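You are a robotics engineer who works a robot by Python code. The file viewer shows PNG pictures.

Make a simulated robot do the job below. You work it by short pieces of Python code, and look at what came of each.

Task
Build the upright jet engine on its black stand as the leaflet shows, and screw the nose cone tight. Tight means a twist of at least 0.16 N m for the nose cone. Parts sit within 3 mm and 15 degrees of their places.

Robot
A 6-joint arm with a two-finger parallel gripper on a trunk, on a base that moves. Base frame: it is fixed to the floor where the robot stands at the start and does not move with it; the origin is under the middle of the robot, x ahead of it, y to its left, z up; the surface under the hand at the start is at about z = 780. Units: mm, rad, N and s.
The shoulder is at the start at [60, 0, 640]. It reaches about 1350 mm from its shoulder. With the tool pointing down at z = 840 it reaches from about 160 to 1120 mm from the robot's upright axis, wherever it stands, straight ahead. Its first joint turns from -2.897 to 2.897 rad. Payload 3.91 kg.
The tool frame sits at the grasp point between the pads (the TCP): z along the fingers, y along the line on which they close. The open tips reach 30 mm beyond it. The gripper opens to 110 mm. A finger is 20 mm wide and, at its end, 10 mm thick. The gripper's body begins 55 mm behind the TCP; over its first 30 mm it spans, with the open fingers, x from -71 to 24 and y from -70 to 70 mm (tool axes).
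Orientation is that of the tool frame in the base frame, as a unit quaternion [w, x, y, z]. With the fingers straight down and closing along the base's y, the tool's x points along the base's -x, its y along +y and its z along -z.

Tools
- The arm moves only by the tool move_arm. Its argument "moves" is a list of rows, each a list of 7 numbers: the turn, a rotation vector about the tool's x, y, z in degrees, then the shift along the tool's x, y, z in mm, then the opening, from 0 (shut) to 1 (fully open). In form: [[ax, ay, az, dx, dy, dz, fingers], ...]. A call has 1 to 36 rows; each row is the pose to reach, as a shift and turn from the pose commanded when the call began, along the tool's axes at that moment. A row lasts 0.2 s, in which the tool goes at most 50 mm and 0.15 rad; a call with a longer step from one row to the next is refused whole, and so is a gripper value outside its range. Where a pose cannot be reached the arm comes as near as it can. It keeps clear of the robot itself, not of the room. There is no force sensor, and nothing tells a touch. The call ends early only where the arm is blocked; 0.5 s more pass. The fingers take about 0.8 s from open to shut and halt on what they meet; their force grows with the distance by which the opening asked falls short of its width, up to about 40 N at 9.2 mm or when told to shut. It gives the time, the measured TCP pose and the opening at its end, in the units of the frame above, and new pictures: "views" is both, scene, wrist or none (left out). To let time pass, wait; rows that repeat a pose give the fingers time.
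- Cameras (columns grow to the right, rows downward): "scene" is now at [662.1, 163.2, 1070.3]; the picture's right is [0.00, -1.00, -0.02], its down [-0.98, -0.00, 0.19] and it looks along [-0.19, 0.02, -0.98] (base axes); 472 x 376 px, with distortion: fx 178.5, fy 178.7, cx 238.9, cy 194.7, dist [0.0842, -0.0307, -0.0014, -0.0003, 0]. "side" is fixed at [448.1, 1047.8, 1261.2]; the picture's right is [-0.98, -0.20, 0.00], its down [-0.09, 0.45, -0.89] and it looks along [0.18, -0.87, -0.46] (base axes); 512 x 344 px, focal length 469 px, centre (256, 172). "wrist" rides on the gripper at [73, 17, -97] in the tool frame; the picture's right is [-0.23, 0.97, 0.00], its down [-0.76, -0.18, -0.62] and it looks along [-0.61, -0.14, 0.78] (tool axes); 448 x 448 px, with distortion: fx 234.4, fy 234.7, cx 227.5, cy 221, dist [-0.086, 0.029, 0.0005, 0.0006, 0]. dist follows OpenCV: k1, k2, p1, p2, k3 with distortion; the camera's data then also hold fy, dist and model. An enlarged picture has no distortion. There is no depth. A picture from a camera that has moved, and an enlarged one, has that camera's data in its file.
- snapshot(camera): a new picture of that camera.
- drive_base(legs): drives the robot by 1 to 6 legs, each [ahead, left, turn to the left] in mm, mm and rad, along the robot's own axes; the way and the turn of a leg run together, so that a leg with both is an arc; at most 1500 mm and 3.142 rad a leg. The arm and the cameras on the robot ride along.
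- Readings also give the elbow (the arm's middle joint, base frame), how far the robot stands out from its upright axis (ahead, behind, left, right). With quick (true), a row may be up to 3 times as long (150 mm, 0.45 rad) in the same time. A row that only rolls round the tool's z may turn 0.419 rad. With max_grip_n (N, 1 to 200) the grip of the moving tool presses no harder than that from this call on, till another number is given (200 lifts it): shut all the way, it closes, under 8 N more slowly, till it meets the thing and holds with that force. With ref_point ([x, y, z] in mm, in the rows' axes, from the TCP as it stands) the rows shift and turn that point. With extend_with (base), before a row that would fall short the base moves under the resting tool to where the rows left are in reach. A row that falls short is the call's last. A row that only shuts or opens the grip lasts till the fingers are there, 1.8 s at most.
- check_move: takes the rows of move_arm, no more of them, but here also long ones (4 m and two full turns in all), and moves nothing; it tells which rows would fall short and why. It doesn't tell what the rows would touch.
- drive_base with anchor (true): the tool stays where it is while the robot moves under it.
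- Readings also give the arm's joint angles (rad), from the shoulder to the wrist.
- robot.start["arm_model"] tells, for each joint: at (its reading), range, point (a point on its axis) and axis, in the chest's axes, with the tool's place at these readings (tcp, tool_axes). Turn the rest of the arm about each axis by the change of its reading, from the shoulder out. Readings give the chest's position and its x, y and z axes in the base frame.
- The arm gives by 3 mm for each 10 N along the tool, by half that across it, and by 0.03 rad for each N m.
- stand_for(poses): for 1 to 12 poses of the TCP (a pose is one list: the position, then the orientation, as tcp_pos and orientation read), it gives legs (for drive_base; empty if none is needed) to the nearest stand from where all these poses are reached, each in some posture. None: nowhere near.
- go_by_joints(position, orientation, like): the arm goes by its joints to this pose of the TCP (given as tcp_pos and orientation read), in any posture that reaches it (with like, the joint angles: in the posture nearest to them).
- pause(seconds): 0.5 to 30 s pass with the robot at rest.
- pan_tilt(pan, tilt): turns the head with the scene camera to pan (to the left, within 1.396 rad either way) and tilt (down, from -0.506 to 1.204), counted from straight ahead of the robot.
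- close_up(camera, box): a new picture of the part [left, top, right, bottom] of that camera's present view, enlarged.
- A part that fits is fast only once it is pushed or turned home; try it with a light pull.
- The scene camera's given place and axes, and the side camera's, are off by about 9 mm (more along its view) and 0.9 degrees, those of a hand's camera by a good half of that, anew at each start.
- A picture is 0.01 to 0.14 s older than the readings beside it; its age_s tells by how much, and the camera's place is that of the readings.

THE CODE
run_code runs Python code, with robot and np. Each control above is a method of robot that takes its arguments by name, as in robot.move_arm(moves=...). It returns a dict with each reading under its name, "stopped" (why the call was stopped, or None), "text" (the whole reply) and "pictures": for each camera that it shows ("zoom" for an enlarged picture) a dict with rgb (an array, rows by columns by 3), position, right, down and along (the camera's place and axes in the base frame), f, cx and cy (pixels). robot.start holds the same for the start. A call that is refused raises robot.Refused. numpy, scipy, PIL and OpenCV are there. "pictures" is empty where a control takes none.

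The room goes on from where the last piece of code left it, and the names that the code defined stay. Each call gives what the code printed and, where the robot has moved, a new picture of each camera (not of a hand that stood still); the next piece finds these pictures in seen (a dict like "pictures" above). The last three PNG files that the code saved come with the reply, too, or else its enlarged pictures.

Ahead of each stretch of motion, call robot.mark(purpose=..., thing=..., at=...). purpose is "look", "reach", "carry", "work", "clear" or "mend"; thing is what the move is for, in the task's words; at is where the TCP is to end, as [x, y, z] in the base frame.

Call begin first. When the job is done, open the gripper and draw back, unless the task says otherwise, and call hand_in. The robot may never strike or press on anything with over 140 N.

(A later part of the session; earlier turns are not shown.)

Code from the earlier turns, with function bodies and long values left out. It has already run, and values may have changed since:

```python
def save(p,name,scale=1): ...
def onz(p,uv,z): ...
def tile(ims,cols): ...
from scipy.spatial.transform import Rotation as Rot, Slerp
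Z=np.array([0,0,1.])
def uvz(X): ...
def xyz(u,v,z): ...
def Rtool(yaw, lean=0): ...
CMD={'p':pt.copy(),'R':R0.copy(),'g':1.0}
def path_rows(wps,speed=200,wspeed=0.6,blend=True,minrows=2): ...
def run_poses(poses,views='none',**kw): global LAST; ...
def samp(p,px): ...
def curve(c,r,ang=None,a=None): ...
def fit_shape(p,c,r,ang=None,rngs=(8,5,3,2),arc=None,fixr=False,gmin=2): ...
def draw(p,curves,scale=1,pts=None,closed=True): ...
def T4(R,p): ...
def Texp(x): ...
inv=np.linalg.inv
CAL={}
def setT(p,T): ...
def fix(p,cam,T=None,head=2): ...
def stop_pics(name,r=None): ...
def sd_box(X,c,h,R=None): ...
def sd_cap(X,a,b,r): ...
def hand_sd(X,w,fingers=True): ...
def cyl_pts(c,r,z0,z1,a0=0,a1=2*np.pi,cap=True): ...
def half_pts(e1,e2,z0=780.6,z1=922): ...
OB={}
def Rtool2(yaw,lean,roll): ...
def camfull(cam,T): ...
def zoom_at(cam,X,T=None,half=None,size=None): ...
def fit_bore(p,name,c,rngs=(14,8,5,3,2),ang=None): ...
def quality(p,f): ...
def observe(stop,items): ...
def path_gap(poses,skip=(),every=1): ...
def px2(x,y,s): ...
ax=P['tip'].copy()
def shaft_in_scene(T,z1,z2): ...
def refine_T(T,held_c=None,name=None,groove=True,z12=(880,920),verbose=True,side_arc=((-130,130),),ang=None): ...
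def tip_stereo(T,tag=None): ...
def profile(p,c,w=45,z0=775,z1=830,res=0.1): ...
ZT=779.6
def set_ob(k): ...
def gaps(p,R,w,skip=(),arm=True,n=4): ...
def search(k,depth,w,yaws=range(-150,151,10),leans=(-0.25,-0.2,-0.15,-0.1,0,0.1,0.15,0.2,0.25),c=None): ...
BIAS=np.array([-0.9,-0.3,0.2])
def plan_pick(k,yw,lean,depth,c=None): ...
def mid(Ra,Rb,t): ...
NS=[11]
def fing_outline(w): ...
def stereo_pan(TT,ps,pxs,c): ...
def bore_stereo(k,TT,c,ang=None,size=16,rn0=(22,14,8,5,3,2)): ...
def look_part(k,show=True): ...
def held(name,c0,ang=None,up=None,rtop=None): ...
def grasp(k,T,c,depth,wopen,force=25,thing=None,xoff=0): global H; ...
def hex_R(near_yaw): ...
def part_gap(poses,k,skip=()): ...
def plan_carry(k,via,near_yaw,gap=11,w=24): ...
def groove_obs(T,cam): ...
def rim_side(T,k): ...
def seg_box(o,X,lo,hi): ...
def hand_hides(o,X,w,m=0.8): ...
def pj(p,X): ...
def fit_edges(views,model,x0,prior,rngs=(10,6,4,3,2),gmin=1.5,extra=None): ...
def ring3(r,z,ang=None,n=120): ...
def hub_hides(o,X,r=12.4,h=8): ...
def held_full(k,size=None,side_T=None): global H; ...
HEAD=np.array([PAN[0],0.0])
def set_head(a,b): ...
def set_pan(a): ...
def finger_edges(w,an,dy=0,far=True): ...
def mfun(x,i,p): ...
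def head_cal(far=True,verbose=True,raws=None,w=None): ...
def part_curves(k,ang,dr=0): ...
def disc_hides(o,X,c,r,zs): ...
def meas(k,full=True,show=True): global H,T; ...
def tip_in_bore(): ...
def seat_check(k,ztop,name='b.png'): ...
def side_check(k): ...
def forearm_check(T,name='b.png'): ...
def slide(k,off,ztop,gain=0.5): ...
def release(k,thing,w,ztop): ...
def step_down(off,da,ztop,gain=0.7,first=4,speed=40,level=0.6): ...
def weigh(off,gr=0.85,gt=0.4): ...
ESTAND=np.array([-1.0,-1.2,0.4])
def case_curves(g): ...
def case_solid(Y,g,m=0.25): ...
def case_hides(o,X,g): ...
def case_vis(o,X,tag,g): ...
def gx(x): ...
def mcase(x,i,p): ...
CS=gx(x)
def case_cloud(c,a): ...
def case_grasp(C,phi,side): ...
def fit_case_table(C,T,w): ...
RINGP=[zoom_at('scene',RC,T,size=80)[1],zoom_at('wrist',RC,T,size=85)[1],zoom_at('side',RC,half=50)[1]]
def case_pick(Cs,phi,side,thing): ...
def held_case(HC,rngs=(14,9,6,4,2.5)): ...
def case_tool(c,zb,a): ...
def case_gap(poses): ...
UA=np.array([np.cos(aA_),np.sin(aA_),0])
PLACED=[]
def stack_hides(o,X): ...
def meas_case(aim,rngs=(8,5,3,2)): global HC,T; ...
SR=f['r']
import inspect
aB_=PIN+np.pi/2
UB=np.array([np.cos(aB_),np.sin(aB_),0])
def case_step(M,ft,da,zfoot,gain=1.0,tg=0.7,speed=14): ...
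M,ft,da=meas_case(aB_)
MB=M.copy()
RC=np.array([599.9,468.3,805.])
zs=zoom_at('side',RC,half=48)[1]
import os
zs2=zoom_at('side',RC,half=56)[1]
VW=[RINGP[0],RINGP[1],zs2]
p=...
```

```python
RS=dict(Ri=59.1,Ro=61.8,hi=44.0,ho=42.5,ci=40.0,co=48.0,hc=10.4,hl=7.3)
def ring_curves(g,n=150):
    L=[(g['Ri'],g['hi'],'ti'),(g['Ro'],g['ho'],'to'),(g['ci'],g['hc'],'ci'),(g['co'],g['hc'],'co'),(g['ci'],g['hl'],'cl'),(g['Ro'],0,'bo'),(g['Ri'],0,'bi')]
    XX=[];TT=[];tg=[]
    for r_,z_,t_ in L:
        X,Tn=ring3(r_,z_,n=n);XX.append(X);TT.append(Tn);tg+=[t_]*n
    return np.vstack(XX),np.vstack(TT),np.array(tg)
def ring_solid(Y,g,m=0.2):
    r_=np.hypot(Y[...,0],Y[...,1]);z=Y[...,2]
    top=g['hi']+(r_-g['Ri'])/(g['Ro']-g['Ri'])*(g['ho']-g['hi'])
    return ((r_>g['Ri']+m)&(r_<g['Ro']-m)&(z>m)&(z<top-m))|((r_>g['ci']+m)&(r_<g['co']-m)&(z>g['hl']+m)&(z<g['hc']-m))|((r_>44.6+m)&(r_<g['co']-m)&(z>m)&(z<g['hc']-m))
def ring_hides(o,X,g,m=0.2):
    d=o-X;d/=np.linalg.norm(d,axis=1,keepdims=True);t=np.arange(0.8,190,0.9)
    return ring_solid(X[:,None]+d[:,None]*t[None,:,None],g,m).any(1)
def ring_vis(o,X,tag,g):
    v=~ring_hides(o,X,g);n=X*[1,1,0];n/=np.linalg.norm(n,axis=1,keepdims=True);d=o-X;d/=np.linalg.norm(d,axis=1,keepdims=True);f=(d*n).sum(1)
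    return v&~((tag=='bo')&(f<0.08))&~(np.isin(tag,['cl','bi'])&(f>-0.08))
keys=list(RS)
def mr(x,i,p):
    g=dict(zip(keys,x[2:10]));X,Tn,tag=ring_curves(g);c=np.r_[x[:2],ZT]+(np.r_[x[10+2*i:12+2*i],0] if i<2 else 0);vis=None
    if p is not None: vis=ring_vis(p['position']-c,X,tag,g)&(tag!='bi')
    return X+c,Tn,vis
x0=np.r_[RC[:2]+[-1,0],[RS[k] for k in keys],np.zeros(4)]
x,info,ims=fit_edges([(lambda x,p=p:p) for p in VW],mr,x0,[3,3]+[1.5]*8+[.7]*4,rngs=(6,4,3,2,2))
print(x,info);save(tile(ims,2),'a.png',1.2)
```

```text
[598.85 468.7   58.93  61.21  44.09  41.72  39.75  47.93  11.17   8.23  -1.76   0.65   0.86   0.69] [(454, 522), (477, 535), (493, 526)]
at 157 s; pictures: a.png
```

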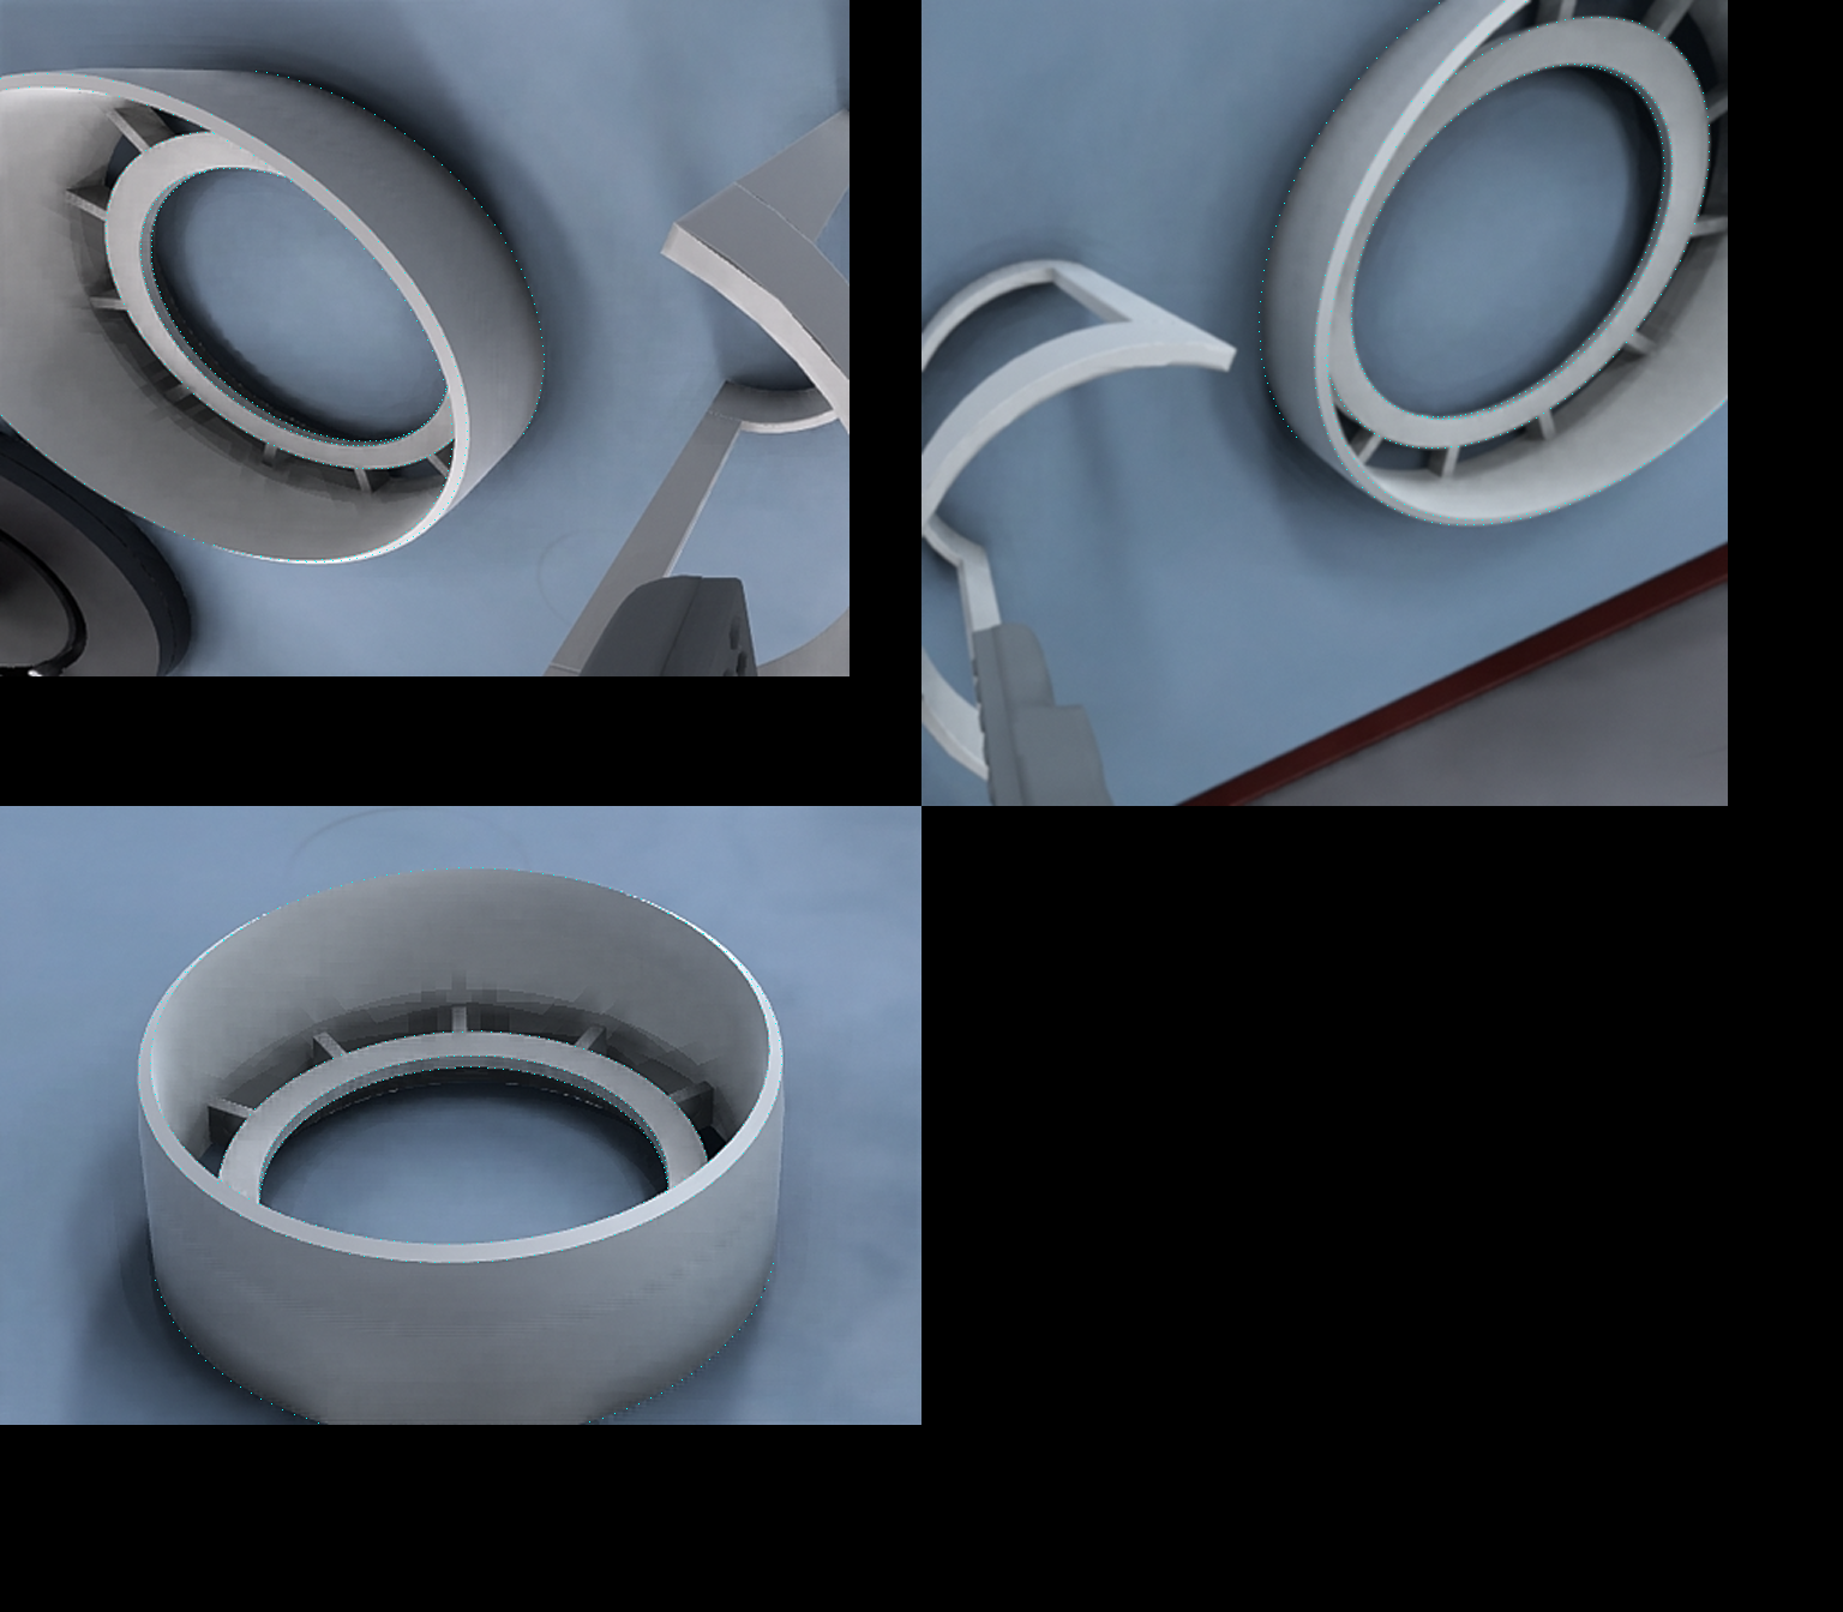

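```python
RS=dict(zip(keys,x[2:10]));RC=np.array([598.5,469.1,ZT])
OB['B']=case_cloud(MB[:3,3],aB_)
OB['ring']=cyl_pts(RC,60.3,ZT,ZT+44,cap=False)
RDEP=25;RW=60.3
def ring_grasp(c,yaw,side=-1):
    R=Rtool(yaw);return c+side*R[:,1]*RW+Z*(44+30-RDEP),R
for yw in range(30,140,15):
  for side in (-1,1):
    a=np.radians(yw)+0.2;p,R=ring_grasp(RC,a,side);p2,_=ring_grasp(np.r_[ax[:2],920.6],a,side)
    print(yw,side,gaps(p,R,16,skip=('ring',),n=2),'|',gaps(p2,R,16,skip=('ring',),n=2))
```

```text
30 -1 {'leaflet/forearm': 67.4, 'A/head': 84.3} | {'A/finger': 10.8, 'B/finger': 12.2}
30 1 {'leaflet/forearm': 17.3, 'A/head': 25.4} | {'B/finger': 10.9, 'A/finger': 12.0}
45 -1 {'A/head': 60.6, 'stack/head': 64.7} | {'A/finger': 10.8, 'B/finger': 10.8}
45 1 {'leaflet/forearm': 20.1, 'A/head': 41.5} | {'leaflet/body': 0.4, 'A/finger': 10.8}
60 -1 {'A/head': 45.3, 'stack/head': 49.3} | {'B/finger': 10.8, 'A/finger': 10.9}
60 1 {'leaflet/forearm': 24.2, 'A/head': 51.4} | {'leaflet/body': -10.5, 'A/finger': 10.8}
75 -1 {'A/head': 35.1, 'stack/head': 39.1} | {'B/finger': 10.8, 'A/finger': 16.5}
75 1 {'leaflet/forearm': 28.6, 'A/head': 71.6} | {'leaflet/body': 3.2, 'leaflet/head': 10.3}
90 -1 {'A/head': 13.7, 'stack/head': 17.6} | {'B/finger': 10.8, 'stack/finger': 20.6}
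90 1 {'leaflet/forearm': 32.7, 'A/head': 97.5} | {'leaflet/head': -4.2, 'A/finger': 10.8}
105 -1 {'A/head': 8.5, 'stack/head': 12.2} | {'B/finger': 10.8, 'stack/finger': 20.6}
105 1 {'leaflet/forearm': 36.4, 'A/head': 125.2} | {'leaflet/head': -10.2, 'A/finger': 10.8}
120 -1 {'A/head': 30.9, 'A/body': 31.2} | {'B/finger': 10.8, 'stack/finger': 20.6}
120 1 {'leaflet/forearm': 39.9, 'wall/body': 125.0} | {'leaflet/head': 4.0, 'A/finger': 10.8}
135 -1 {'A/body': 16.6, 'stack/body': 20.6} | {'B/finger': 10.8, 'stack/finger': 20.6}
135 1 {'leaflet/forearm': 43.5, 'wall/body': 125.0} | {'A/finger': 10.8, 'leaflet/head': 15.3}
at 157 s; pictures: none, as the robot has not moved
```

```python
print(Rtool(0),Rtool(np.pi/2))
for side in (-1,1):
    p,R=ring_grasp(RC,np.pi/2+.2,side);print(side,uvz(p),R[:,0],R[:,1])
print(uvz(RC),CMD)
```

```text
[[ 0.66 -0.75  0.  ]
 [-0.75 -0.66  0.  ]
 [ 0.    0.   -1.  ]] [[ 0.75  0.66  0.  ]
 [ 0.66 -0.75  0.  ]
 [ 0.    0.   -1.  ]]
-1 [639.97 386.15 828.6 ] [0.61 0.8  0.  ] [ 0.8  -0.61  0.  ]
1 [719.56 295.55 828.6 ] [0.61 0.8  0.  ] [ 0.8  -0.61  0.  ]
[679.77 340.85 779.6 ] {'p': array([377.35, 413.04, 951.14]), 'R': array([[-0.11, -0.99,  0.  ],
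       [-0.99,  0.11,  0.  ],
       [-0.  , -0.  , -1.  ]]), 'g': 0}
at 157 s; pictures: none, as the robot has not moved
```

```python
R0=np.diag([-1.,1,-1])
import dis,types
def gl(code):
    s={i.argval for i in dis.get_instructions(code) if i.opname=='LOAD_GLOBAL'}
    for c in code.co_consts:
        if isinstance(c,types.CodeType): s|=gl(c)
    return s
use={}
for n,f in list(globals().items()):
    if isinstance(f,types.FunctionType) and f.__globals__ is globals():
        for g_ in gl(f.__code__):
            if g_ in globals() and not callable(globals()[g_]) and not isinstance(globals()[g_],types.ModuleType): use.setdefault(g_,[]).append(n)
print({k:v[:3] for k,v in use.items()})
for yw in range(30,140,15):
  for side in (-1,1):
    a=np.radians(yw)+0.2;p,R=ring_grasp(RC,a,side);p2,_=ring_grasp(np.r_[ax[:2],920.6],a,side)
    print(yw,side,gaps(p,R,16,skip=('ring',),n=2),'|',gaps(p2,R,16,skip=('ring','A','B','stack'),n=2))
```

```text
{'robot': ['cu', 'run_poses', 'check'], 'U': ['uvz', 'xyz'], 'V': ['uvz', 'xyz'], 'Z': ['xyz', 'f', 'held'], 'R0': ['Rtool', 'Rtool2'], 'OBS': ['ob', 'BA', 'observe'], 'wr': ['wristcam', 'camfull'], 'Cw_p': ['wristcam'], 'Cw_R': ['wristcam'], 'CMD': ['path_rows', 'to_rows', 'run_poses'], 'LOG': ['run_poses'], 'T': ['f', 'meas', 'step_down'], 'ax': ['f', 'shaft_in_scene', 'refine_T'], 'HC': ['f', 'case_tool', 'case_gap'], 'UA': ['f', 'meas_case'], 'CAL': ['f', 'BA', 'fix'], 'LAST': ['f', 'stop_pics', 'meas'], 'PLACED': ['f', 'meas_case'], 'SR': ['f', 'meas_case'], 'P': ['f', 'refine_T', 'meas'], 'CS': ['f', 'case_cloud', 'fit_case_table'], 'NS': ['f', 'meas', 'look_part'], 'STOPS': ['add_stop', 'BA', 'stop_pics'], 'MW0': ['nominal_T', 'BA'], 'PRI': ['BA'], 'sd': ['BA', 'camfull'], 'MS0': ['BA'], 'AM': ['fk'], 'CH': ['fk'], 'EDGE':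 ['clearance', 'forearm_check'], 'RH': ['hand_sd'], 'OB': ['gaps', 'set_ob', 'part_gap'], 'FR': ['gaps', 'forearm_check'], 'S2': ['camfull'], 'SHAFT_ANG': ['shaft_in_scene', 'meas', 'hex_R'], 'STACK': ['meas'], 'HEAD': ['meas', 'set_pan', 'set_head'], 'H': ['meas', 'grasp', 'hex_R'], 'RAD': ['meas', 'set_ob', 'part_gap'], 'HT': ['meas', 'part_gap', 'plan_carry'], 'ZT': ['set_ob', 'mcase', 'mr'], 'TY': ['search', 'plan_pick'], 'PAN': ['stereo_pan', 'bore_stereo', 'held_full'], 'ESTAND': ['plan_carry', 'case_tool'], 'RIM': ['part_curves'], 'SC_BASE': ['set_head'], 'PIV': ['set_head'], 'AN': ['head_cal'], 'DY': ['head_cal'], 'ER': ['weigh'], 'ET': ['weigh'], 'cA': ['mcase'], 'cB': ['mcase'], 'aA': ['mcase'], 'aB': ['mcase'], 'RG': ['case_grasp', 'case_pick'], 'DEP': ['case_grasp', 'case_pick'], 'PHI': ['fit_case_table'], 'keys': ['mr'], 'RDEP': ['ring_grasp'], 'RW': ['ring_grasp']}
30 -1 {'leaflet/forearm': 29.6, 'A/wcam': 87.1} | {'leaflet/body': 10.7, 'shaft/finger': 26.7}
30 1 {'A/wcam': 34.9, 'stack/wcam': 40.1} | {'shaft/finger': 26.5, 'shaft/body': 52.6}
45 -1 {'leaflet/forearm': 33.6, 'A/wcam': 110.3} | {'shaft/finger': 26.5, 'leaflet/body': 39.4}
45 1 {'A/wcam': 18.6, 'stack/wcam': 24.2} | {'shaft/finger': 26.7, 'shaft/body': 52.6}
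60 -1 {'leaflet/forearm': 37.2, 'wall/head': 119.9} | {'shaft/finger': 26.7, 'leaflet/wcam': 29.2}
60 1 {'A/wcam': 18.4, 'stack/wcam': 23.8} | {'shaft/finger': 26.5, 'shaft/body': 52.6}
75 -1 {'leaflet/forearm': 40.7, 'wall/body': 124.1} | {'leaflet/wcam': 20.6, 'shaft/finger': 26.5}
75 1 {'A/body': 25.6, 'stack/body': 29.7} | {'shaft/finger': 26.6, 'shaft/body': 52.6}
90 -1 {'leaflet/forearm': 44.5, 'wall/body': 125.7} | {'shaft/finger': 26.6, 'leaflet/wcam': 28.0}
90 1 {'A/body': 17.1, 'stack/body': 21.0} | {'shaft/finger': 26.5, 'shaft/body': 52.6}
105 -1 {'leaflet/forearm': 48.8, 'wall/body': 124.4} | {'shaft/finger': 26.5, 'leaflet/wcam': 46.0}
105 1 {'A/body': 17.2, 'stack/body': 21.1} | {'shaft/finger': 26.6, 'shaft/body': 52.6}
120 -1 {'leaflet/forearm': 53.6, 'A/body': 131.9} | {'shaft/finger': 26.6, 'shaft/body': 52.6}
120 1 {'A/body': 25.2, 'leaflet/forearm': 26.7} | {'shaft/finger': 26.6, 'leaflet/wcam': 42.5}
135 -1 {'leaflet/forearm': 58.8, 'A/body': 127.3} | {'shaft/finger': 26.6, 'shaft/body': 52.6}
135 1 {'A/head': 12.9, 'stack/head': 17.0} | {'leaflet/wcam': 18.3, 'shaft/finger': 26.5}
at 157 s; pictures: none, as the robot has not moved
```

```python
RW=59.8;yawR=np.radians(90)+0.2
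pg,Rg=ring_grasp(RC,yawR,-1);pg=pg-BIAS
pc,Rc_=CMD['p'].copy(),CMD['R'].copy()
wps=[(pc+Z*58,Rc_,14/110,130),(xyz(540,335,1030),mid(Rc_,Rg,.4),20/110),(xyz(700,341,950),Rg,20/110),(pg+Z*55,Rg,20/110),(pg,Rg,20/110,90)]
CMD['g']=12/110;poses=path_rows(wps,220);CMD['g']=0
print(len(poses),path_gap(poses))
assert all(v[0]>4 for k,v in path_gap(poses[1:]) if not k.startswith('B/'))
robot.mark(purpose='clear',thing='second casing half',at=(pc+Z*58).tolist())
run_poses([(pc,Rc_,12/110)]);PLACED.append(MB)
robot.mark(purpose='reach',thing='fan case ring',at=pg.tolist())
run_poses(poses)
head_cal(far=False);T,S,W=stop_pics('ring0')
def held_ring(HR,rngs=(12,8,5,3,2),free=False,w=None):
    w=w or LAST['grip_width']+1;raws=[];cams=[]
    tp=lambda v:(HR@np.r_[v,1])[:3]
    for cam,c,s in[('scene',tp([0,0,15]),60),('wrist',tp([0,0,20]),70)]:
        raw,p=zoom_at(cam,c,None,size=s)
        if raw is not None: samp(raw,np.zeros((1,2)));raws.append(raw);cams.append(cam)
    h0=HEAD.copy()
    def mk(i):
        def v(x):
            if cams[i]=='scene': set_head(h0[0]+x[5],h0[1])
            return fix(raws[i],cams[i],None)
        return v
    def m(x,i,p):
        g=dict(zip(keys,np.array([RS[k] for k in keys])+x[6:])) if free else RS
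        X,Tg,tag=ring_curves(g);M=HR@Texp(np.r_[x[:5],0]);Xt=X@M[:3,:3].T+M[:3,3];vis=None
        if p is not None: vis=ring_vis((inv(M)@np.r_[p['position'],1])[:3],X,tag,g)&(tag!='bi')&(tag!='bo')&~hand_hides(p['position'],Xt,w)
        return Xt,Tg@M[:3,:3].T,vis
    x,info,ims=fit_edges([mk(i) for i in range(len(raws))],m,np.zeros(6+8*free),[2,2,2,.02,.02,.004]+[.4]*8*free,rngs=rngs)
    set_head(h0[0]+x[5],h0[1]);M=HR@Texp(np.r_[x[:5],0])
    print('ring in tool',info,'shift',x[:3],np.degrees(x[3:5]),'foot centre',M[:3,3],'axis (deg)',np.degrees(M[:2,2]),'pan %.4f'%HEAD[0],x[6:]);return M,ims
HR,ims=held_ring(inv(T)@T4(np.eye(3),RC));save(tile(ims,2),'a.png',1.2)
```

```text
16 [('B/finger', (5.0, 0)), ('stack/finger', (8.2, 0)), ('ring/finger', (8.4, 15)), ('shaft/finger', (9.1, 1)), ('A/finger', (32.7, 0))]
t 157.1 tcp [375.8, 412.2, 950.5] err [-1.55 -0.84 -0.64] rot [-0.18 -0.02  0.22] grip 11.6 q [-0.918, -0.122, 0.0, 1.916, 0.0, 1.346, -0.541] stopped None
t 160.8 tcp [656.6, 480.9, 830.4] err [-1.41 -0.38  2.  ] rot [-0.18  0.15 -0.01] grip 19.6 q [-0.679, 0.326, 0.0, 1.604, -0.002, 1.211, -1.091] stopped None
head pan -0.0043 tilt -0.0011 dy -0.00 [(0, 0), (16, 17)]
ring in tool [(168, 197), (403, 434)] shift [0.21 0.31 0.07] [-0.19  0.01] foot centre [-0.15 58.58 49.81] axis (deg) [-0.07  0.05] pan -0.0049 []
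at 161 s; pictures: scene, wrist, side, a.png
```

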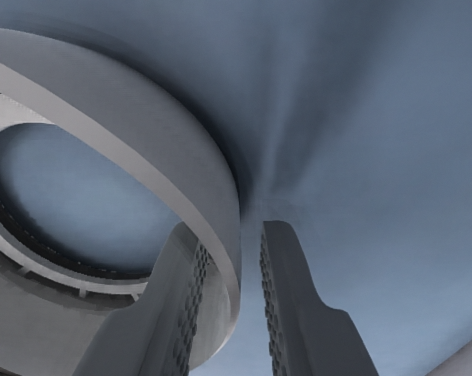

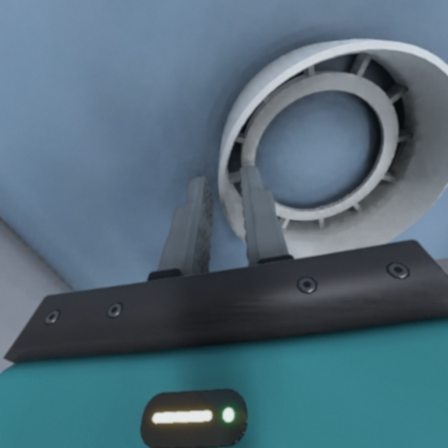

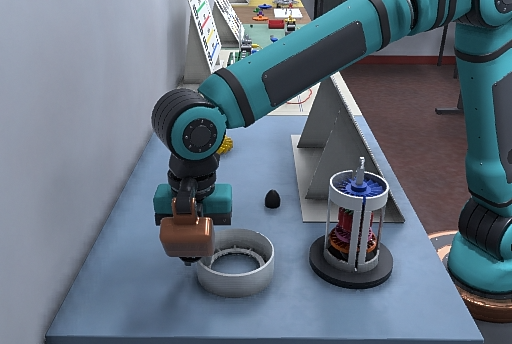

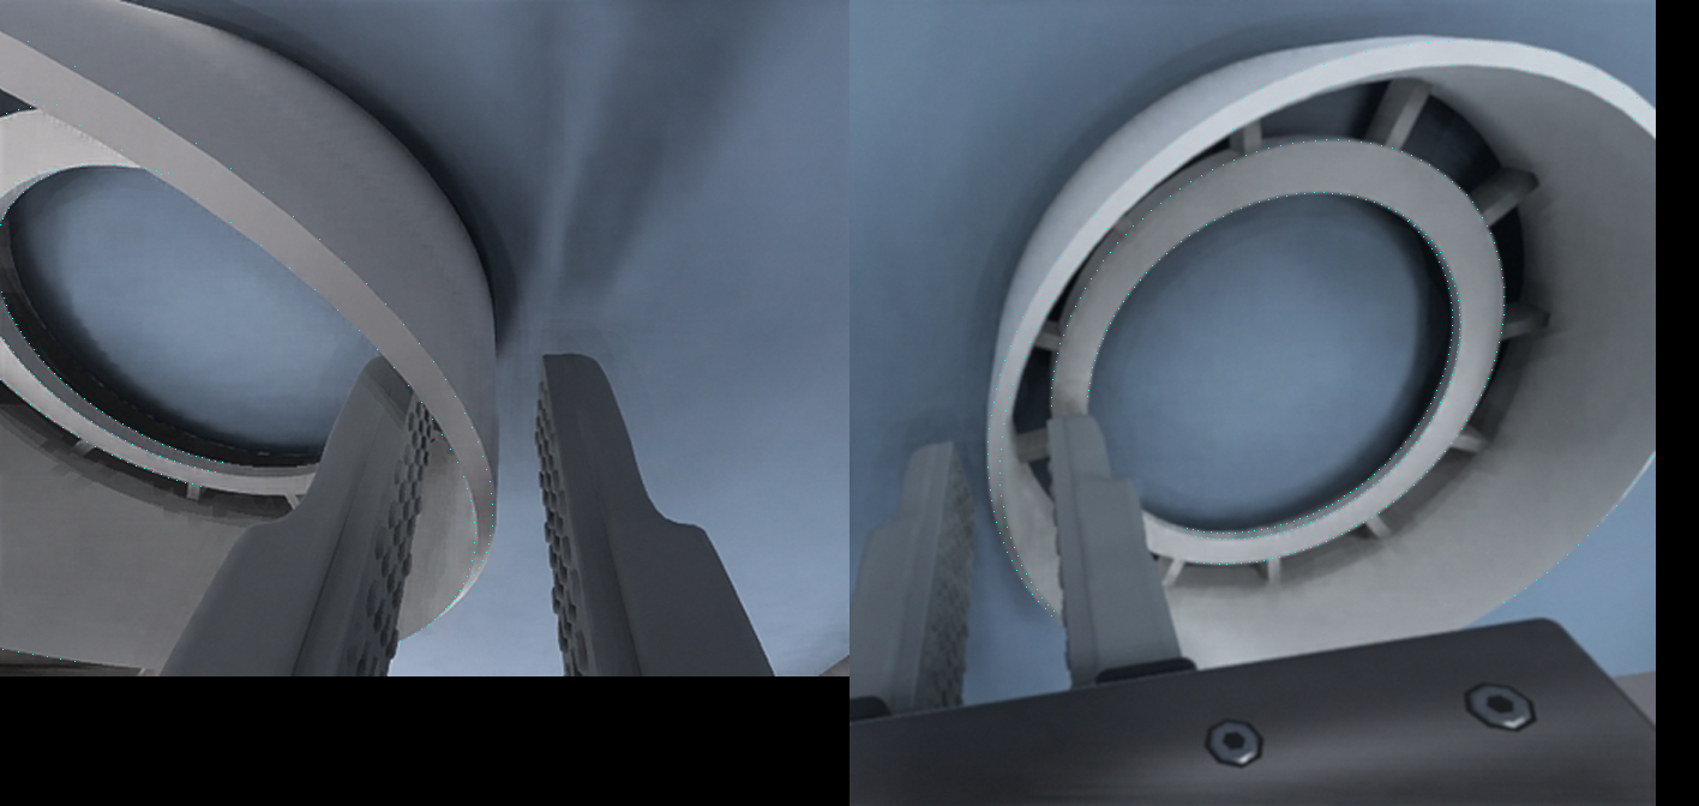

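```python
zf=zoom_at('side',ax*[1,1,0]+Z*918,half=43)[1]
save(draw(zf,[curve(np.r_[ax[:2],928.5],41),curve(np.r_[ax[:2],927.3],44)],2),'b.png')
robot.mark(purpose='reach',thing='fan case ring',at=CMD['p'].tolist())
run_poses([(CMD['p'],CMD['R'],0.0)],max_grip_n=35)
HR,ims=held_ring(T4(np.eye(3),[0,1.2,0])@HR,free=True);save(tile(ims,2),'a.png',1.2)
del OB['ring']
def ring_tool(c,zb):
    R=Rtool(yawR);n=R@HR[:3,2];R=Rot.from_rotvec(np.cross(n,Z)).as_matrix()@R
    return np.r_[c[:2],zb]-R@HR[:3,3]-ESTAND,R
def ring_gap(poses):
    from scipy.spatial import cKDTree
    pts=np.vstack([cyl_pts(np.zeros(3),61,0,44,cap=False)[::2],ring3(40,8)[0],ring3(46,0)[0],ring3(53,0)[0]])@HR[:3,:3].T+HR[:3,3];out={}
    for n,X in OB.items():
        tr=cKDTree(X);out[n]=min((round(float(tr.query(pts@R.T+p)[0].min()),1),i) for i,(p,R,g) in enumerate(poses))
    return sorted(out.items(),key=lambda t:t[1])[:5]
ph,Rh=ring_tool(ax,934.5);pc=CMD['p'].copy()
wps=[(pc+Z*40,CMD['R'],0,120),(ring_tool(xyz(650,335,0),950)[0],Rh,0),(ring_tool(xyz(590,326,0),996)[0],Rh,0),(ring_tool(ax,994)[0],Rh,0,180),(ph+Z*12,Rh,0,120),(ph,Rh,0,60)]
poses=path_rows(wps,220);print(len(poses),path_gap(poses),ring_gap(poses))
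for p,R,g in poses: print(np.round(uvz((T4(R,p)@HR)[:3,3])),end=' ')
```

```text
t 161.8 tcp [656.5, 481.3, 830.7] err [-1.51  0.02  2.3 ] rot [-0.27  0.22 -0.01] grip 3.4 q [-0.681, 0.326, 0.0, 1.602, -0.003, 1.213, -1.091] stopped None
ring in tool [(193, 209), (453, 471)] shift [ 0.92 -0.82  0.14] [0.03 0.09] foot centre [ 0.83 59.04 49.68] axis (deg) [-0.02 -0.03] pan -0.0048 [-0.24  0.1  -0.09  0.23 -0.07 -0.06 -0.04 -0.1 ]
15 [('A/finger', (26.3, 14)), ('shaft/finger', (34.8, 14)), ('stack/finger', (36.4, 14)), ('leaflet/wcam', (38.2, 14)), ('leaflet/forearm', (47.5, 0))] [('B', (5.9, 14)), ('A', (6.0, 14)), ('stack', (16.0, 14)), ('shaft', (22.9, 8)), ('leaflet', (56.7, 11))]
[681. 340. 785.] [681. 340. 801.] [678. 340. 830.] [670. 339. 867.] [661. 337. 907.] [645. 335. 944.] [619. 331. 973.] [586. 327. 989.] [553. 323. 995.] [520. 319. 994.] [499. 317. 985.] [492. 316. 967.] [492. 316. 948.] [492. 316. 937.] [492. 316. 934.]
at 162 s; pictures: scene, wrist, side, b.png, a.png
```

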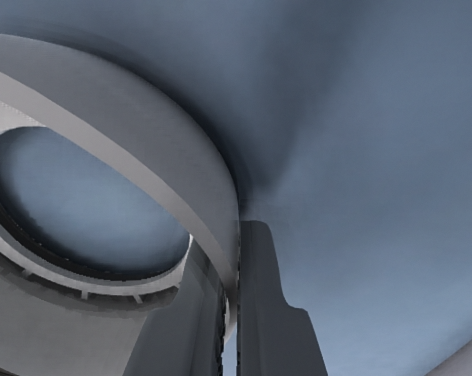

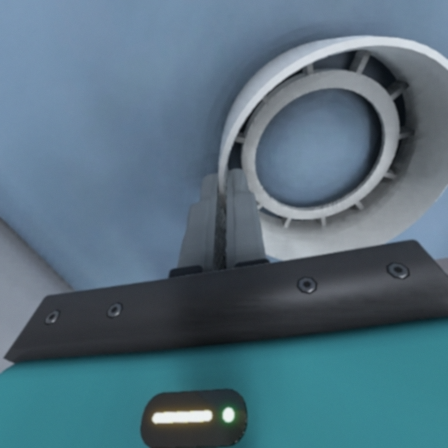

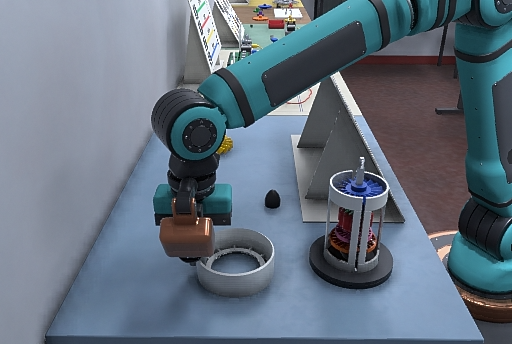

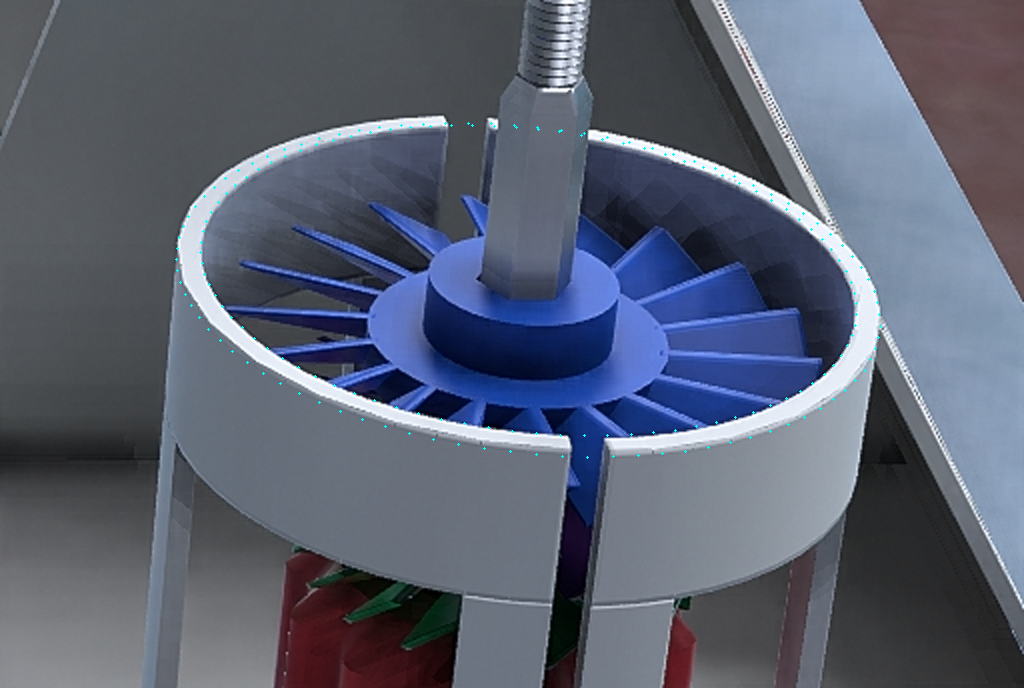

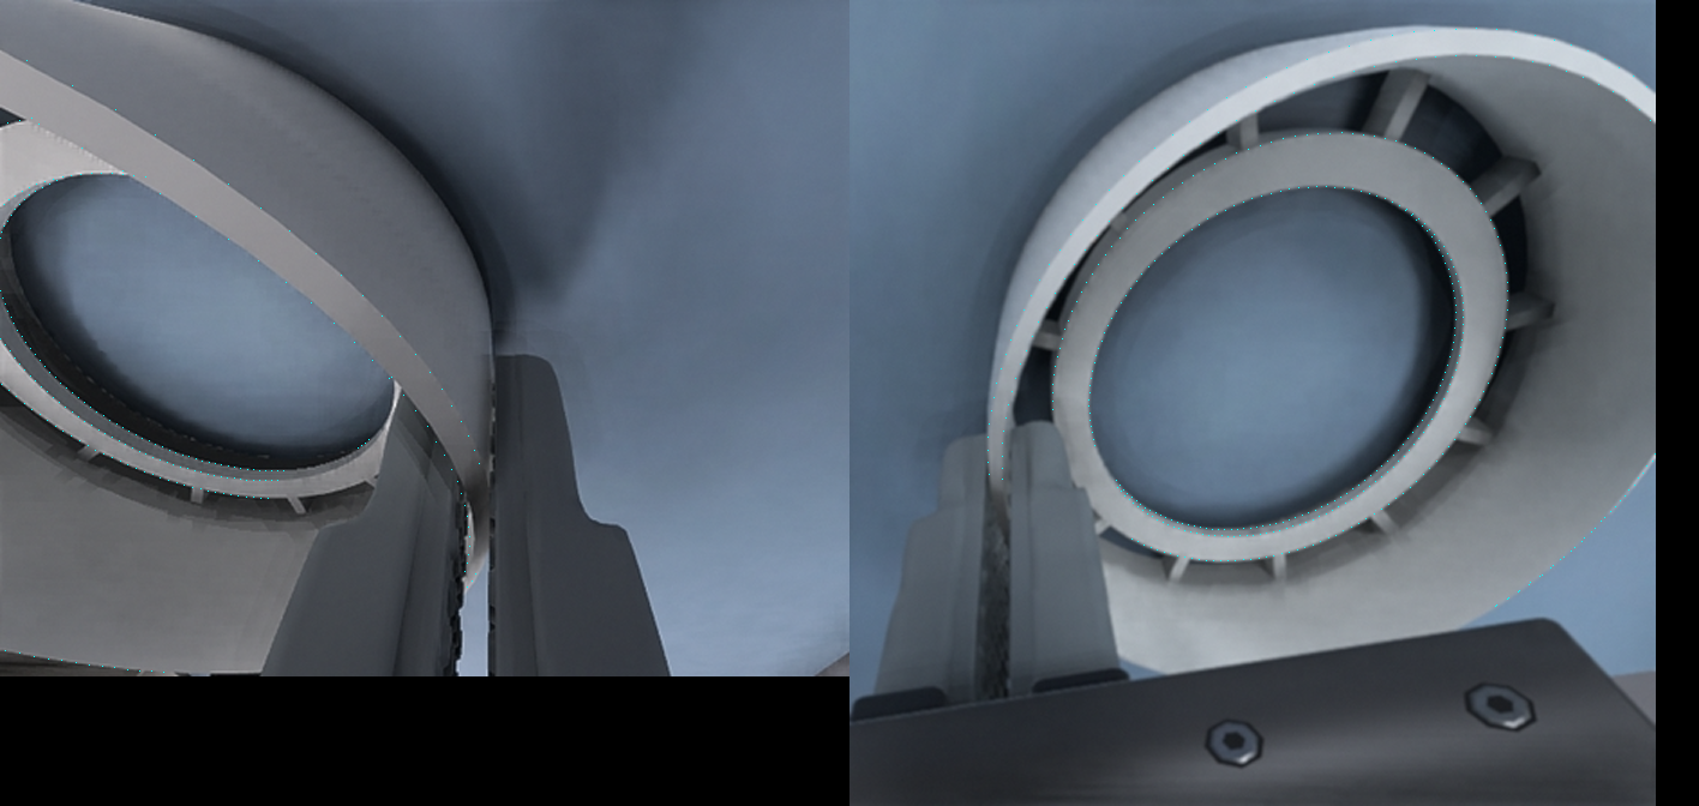

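```python
from scipy.optimize import least_squares
fd=fit_shape(zf,np.r_[ax[:2],919.5],18.7,rngs=(8,5,3,2));print('blue disc',fd if not isinstance(fd,dict) else {k:v for k,v in fd.items() if k in('c','r')})
robot.mark(purpose='carry',thing='fan case ring',at=ph.tolist())
run_poses(poses)
def engine_hides(o,X):
    hid=stack_hides(o,X)
    for Mp in PLACED:
        Mi=inv(Mp);hid|=case_hides((Mi@np.r_[o,1])[:3],X@Mi[:3,:3].T+Mi[:3,3],CS)
    return hid
def meas_ring(rngs=(10,6,4,3,2)):
    global HR,T
    T0,S,W=stop_pics('r%d'%NS[0]);NS[0]+=1
    HR,_=held_ring(HR,rngs=(10,6,4,2.5));w=LAST['grip_width']+1
    M0=T0@HR;X,Tg,tag=ring_curves(RS);c=np.r_[ax[:2],925]
    cams=['scene','wrist','side'];raws=[zoom_at('scene',c+xyz(12,0,0),T0,size=50)[0],zoom_at('wrist',c,T0,size=55)[0],zoom_at('side',c+Z*20,half=60)[0]]
    for r_ in raws: samp(r_,np.zeros((1,2)))
    F=[ring3(12,927.5,n=60),ring3(41,928.6,n=200),ring3(SR,793.7,n=150)];Xs=np.vstack([f[0] for f in F])+ax*[1,1,0];Ts=np.vstack([f[1] for f in F])
    ft=np.repeat([0,1,2],[60,200,150]);nopin=(abs((Xs-ax)@UA)>5)|(ft!=1)
    def Tt(x): return T0@Texp(x[:6])
    def mk(i):
        def v(x):
            if cams[i]=='side': return fix(raws[i],'side')
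            return setT(raws[i],Tt(x)@(CAL['scene'][2] if i==0 else CAL['wrist']))
        return v
    def m(x,i,p):
        M=Tt(x)@HR@Texp(np.r_[x[6:11],0]);Xw=X@M[:3,:3].T+M[:3,3];A=np.vstack([Xw,Xs]);vis=None
        if p is not None:
            o=p['position'];Mi=inv(M);oc=(Mi@np.r_[o,1])[:3];Ti=inv(Tt(x))
            v1=ring_vis(oc,X,tag,RS)&(tag!='bi')&~disc_hides(o,Xw,ax,6.5,np.arange(928,972,2.))
            v2=~ring_hides(oc,Xs@Mi[:3,:3].T+Mi[:3,3],RS,m=-0.6)&nopin&(i<2)&~disc_hides(o,Xs,ax,6.5,np.arange(929,972,2.))&((ft!=2)|~disc_hides(o,Xs,ax,47,np.arange(795,945,5.)))&((ft!=2)|~disc_hides(o,Xs,ax,62,[M[2,3],M[2,3]+20,M[2,3]+44]))
            vis=np.r_[v1,v2]&~hand_hides((Ti@np.r_[o,1])[:3],A@Ti[:3,:3].T+Ti[:3,3],w)
        return A,np.vstack([Tg@M[:3,:3].T,Ts]),vis
    x,info,ims=fit_edges([mk(i) for i in range(3)],m,np.zeros(11),[.8,.8,.8,.002,.002,.002,.3,.3,.4,.003,.003],rngs=rngs,gmin=1.0)
    T=Tt(x);M=T@HR@Texp(np.r_[x[6:11],0])
    print('  ',info,'true-cmd',T[:3,3]-CMD['p'],'in-hand change',x[6:9],np.degrees(x[9:11]))
    print('   foot - axis',(M[:3,3]-ax)[:2],'foot z %.1f'%M[2,3],'tilt',np.degrees(M[:2,2]))
    save(tile(ims,2),'a.png',1.2);return M
M=meas_ring()
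```

```text
blue disc {'c': array([418.25, 406.5 , 919.5 ]), 'r': np.float64(19.02620088852673)}
t 165.2 tcp [475.4, 421.5, 984.3] err [-1.37  1.28  0.49] rot [-0.37  0.16 -0.01] grip 3.4 q [-0.794, -0.009, 0.0, 1.74, -0.002, 1.412, -0.977] stopped None
ring in tool [(167, 206), (386, 447)] shift [-0.05  0.06 -0.06] [ 0.03 -0.06] foot centre [ 0.76 59.08 49.74] axis (deg) [-0.    0.04] pan -0.0047 []
   [(187, 248), (485, 561), (368, 380)] true-cmd [-1.62  0.19  1.18] in-hand change [-0.03  0.07  0.03] [0.04 0.06]
   foot - axis [-0.86  1.4 ] foot z 935.5 tilt [0.2  0.02]
at 165 s; pictures: scene, wrist, side, a.png
```

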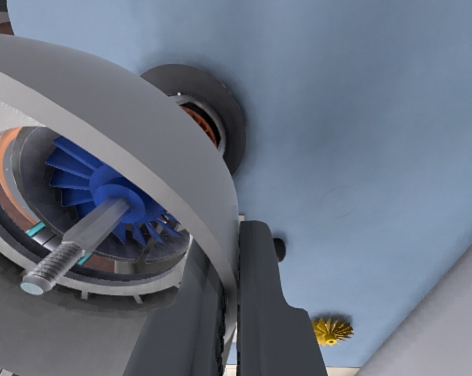

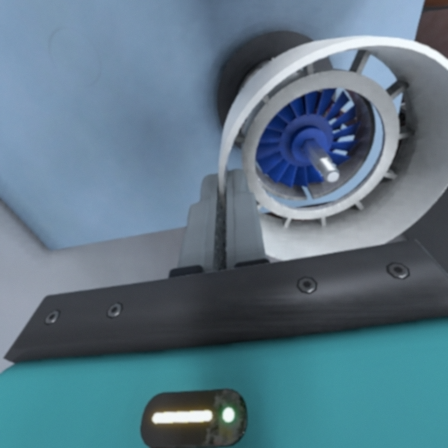

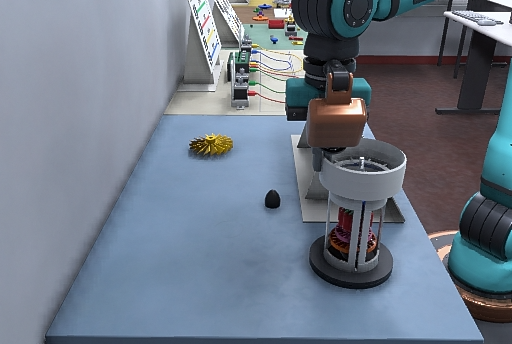

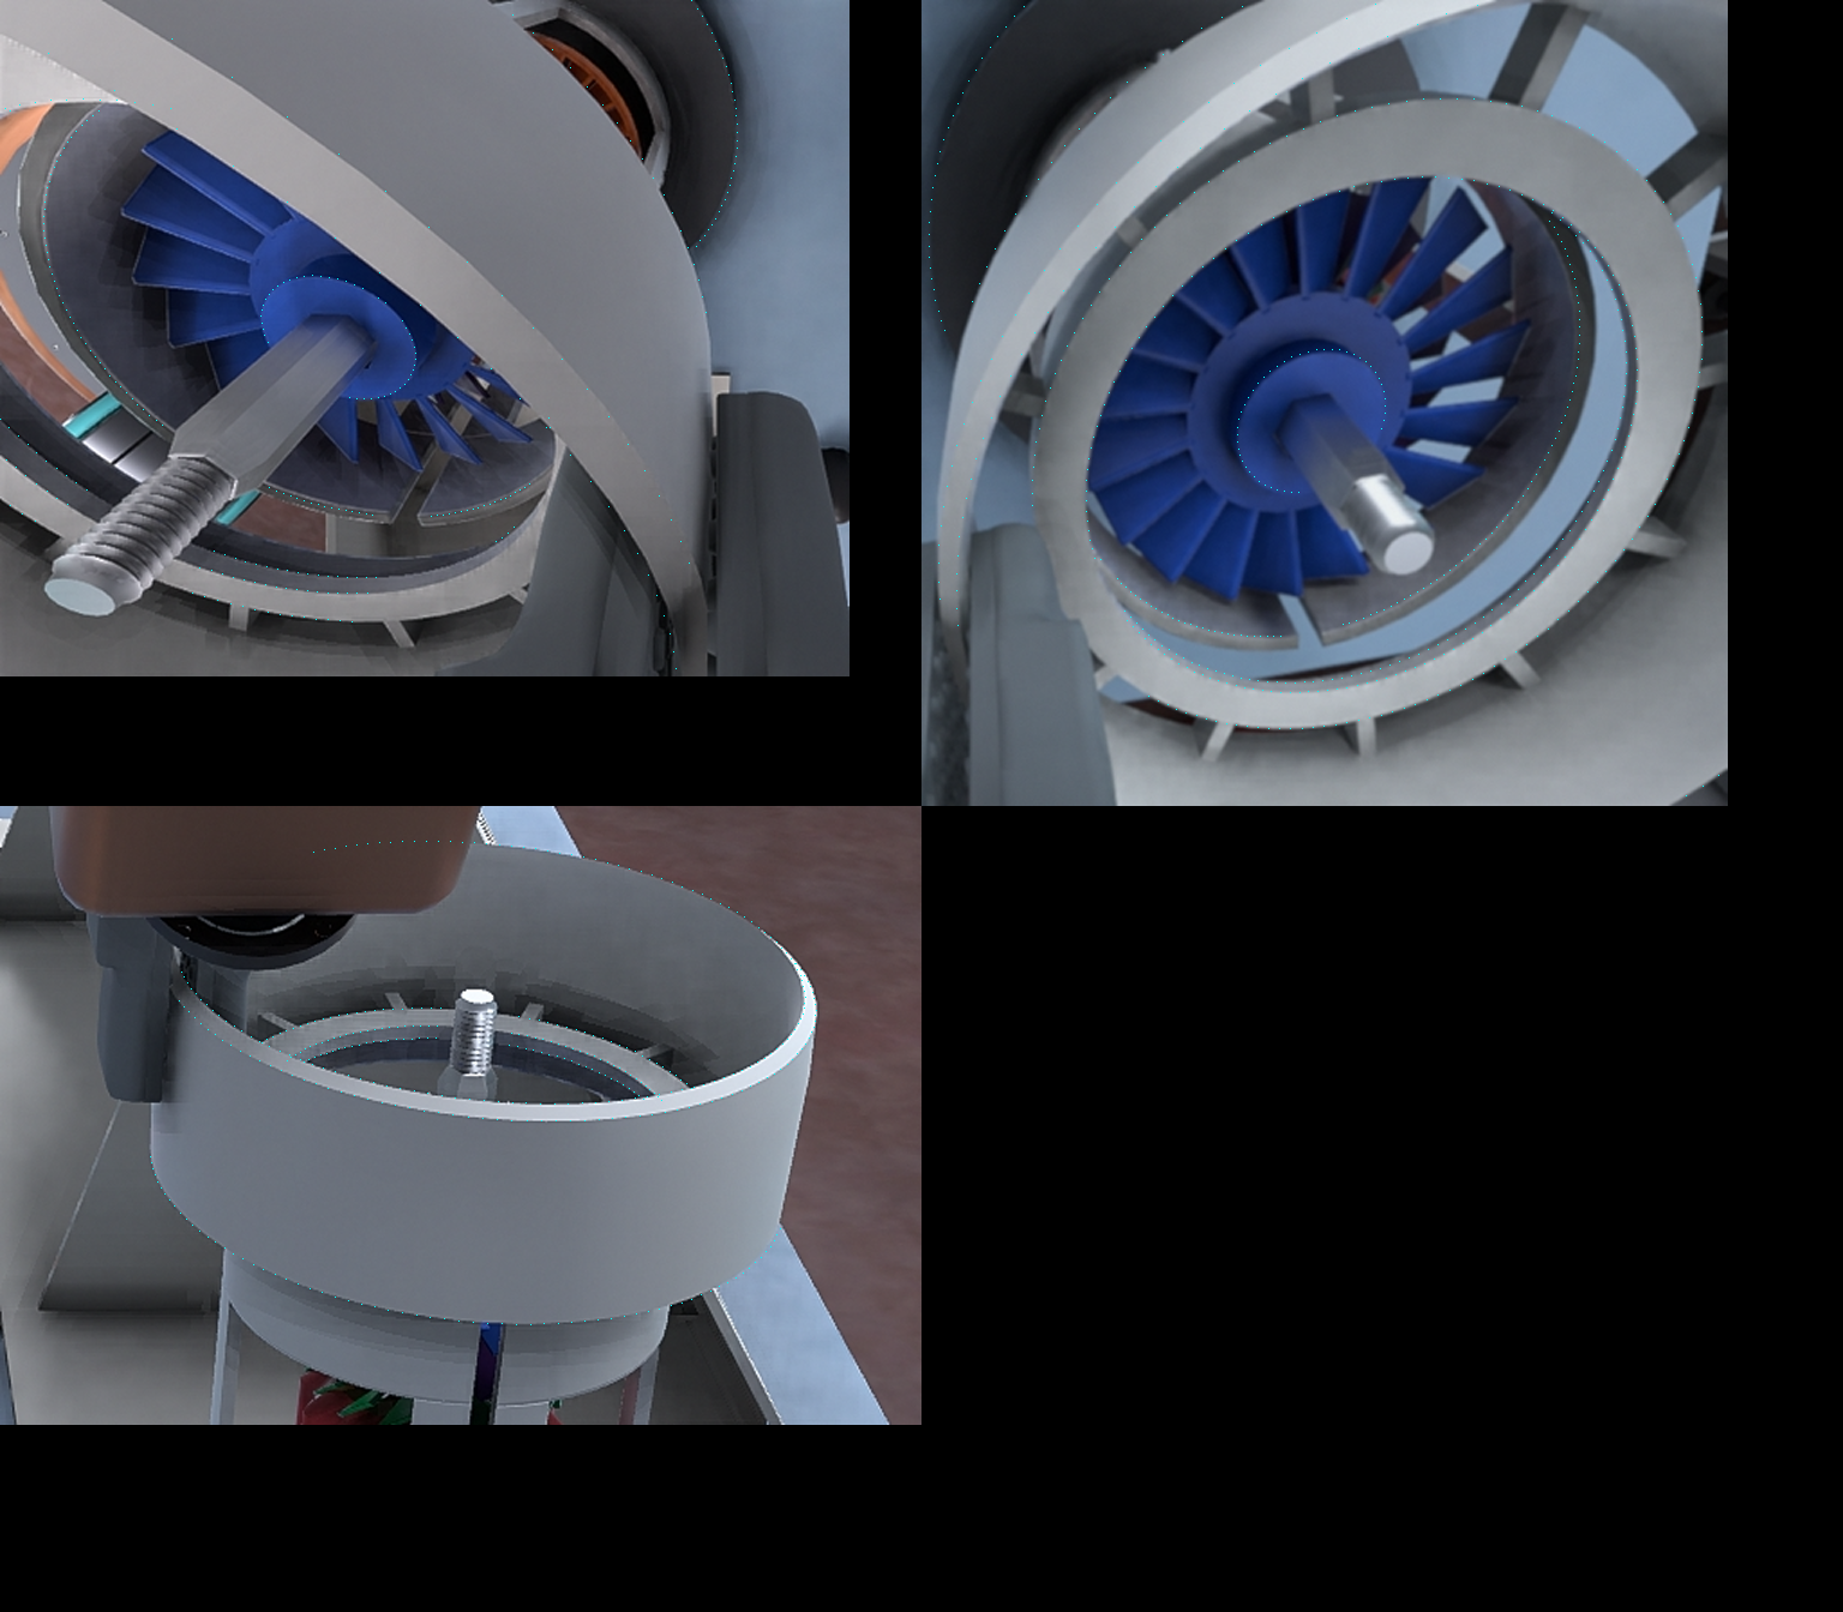

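```python
off=(M[:3,3]-ax)*[1,1,0];p=CMD['p']-weigh(off,0.85,0.5)+Z*(930.0-M[2,3]);print(p-CMD['p'])
robot.mark(purpose='carry',thing='fan case ring',at=p.tolist())
run_poses(path_rows([(p+Z*2.5,CMD['R'],0),(p,CMD['R'],0)],16))
M=meas_ring()
```

```text
[ 0.31 -0.83 -5.47]
t 166.4 tcp [476.0, 420.5, 978.2] err [-1.09  1.11 -0.14] rot [-0.3   0.24 -0.01] grip 3.4 q [-0.791, -0.009, 0.0, 1.751, -0.002, 1.401, -0.979] stopped None
ring in tool [(167, 202), (369, 448)] shift [0.02 0.04 0.01] [ 0.01 -0.01] foot centre [ 0.73 59.05 49.73] axis (deg) [0.   0.05] pan -0.0047 []
   [(216, 282), (492, 544), (371, 379)] true-cmd [-1.35 -0.91  0.15] in-hand change [-0.03  0.03  0.01] [0.06 0.04]
   foot - axis [-0.28 -0.61] foot z 929.0 tilt [0.2  0.04]
at 166 s; pictures: scene, wrist, side, a.png
```

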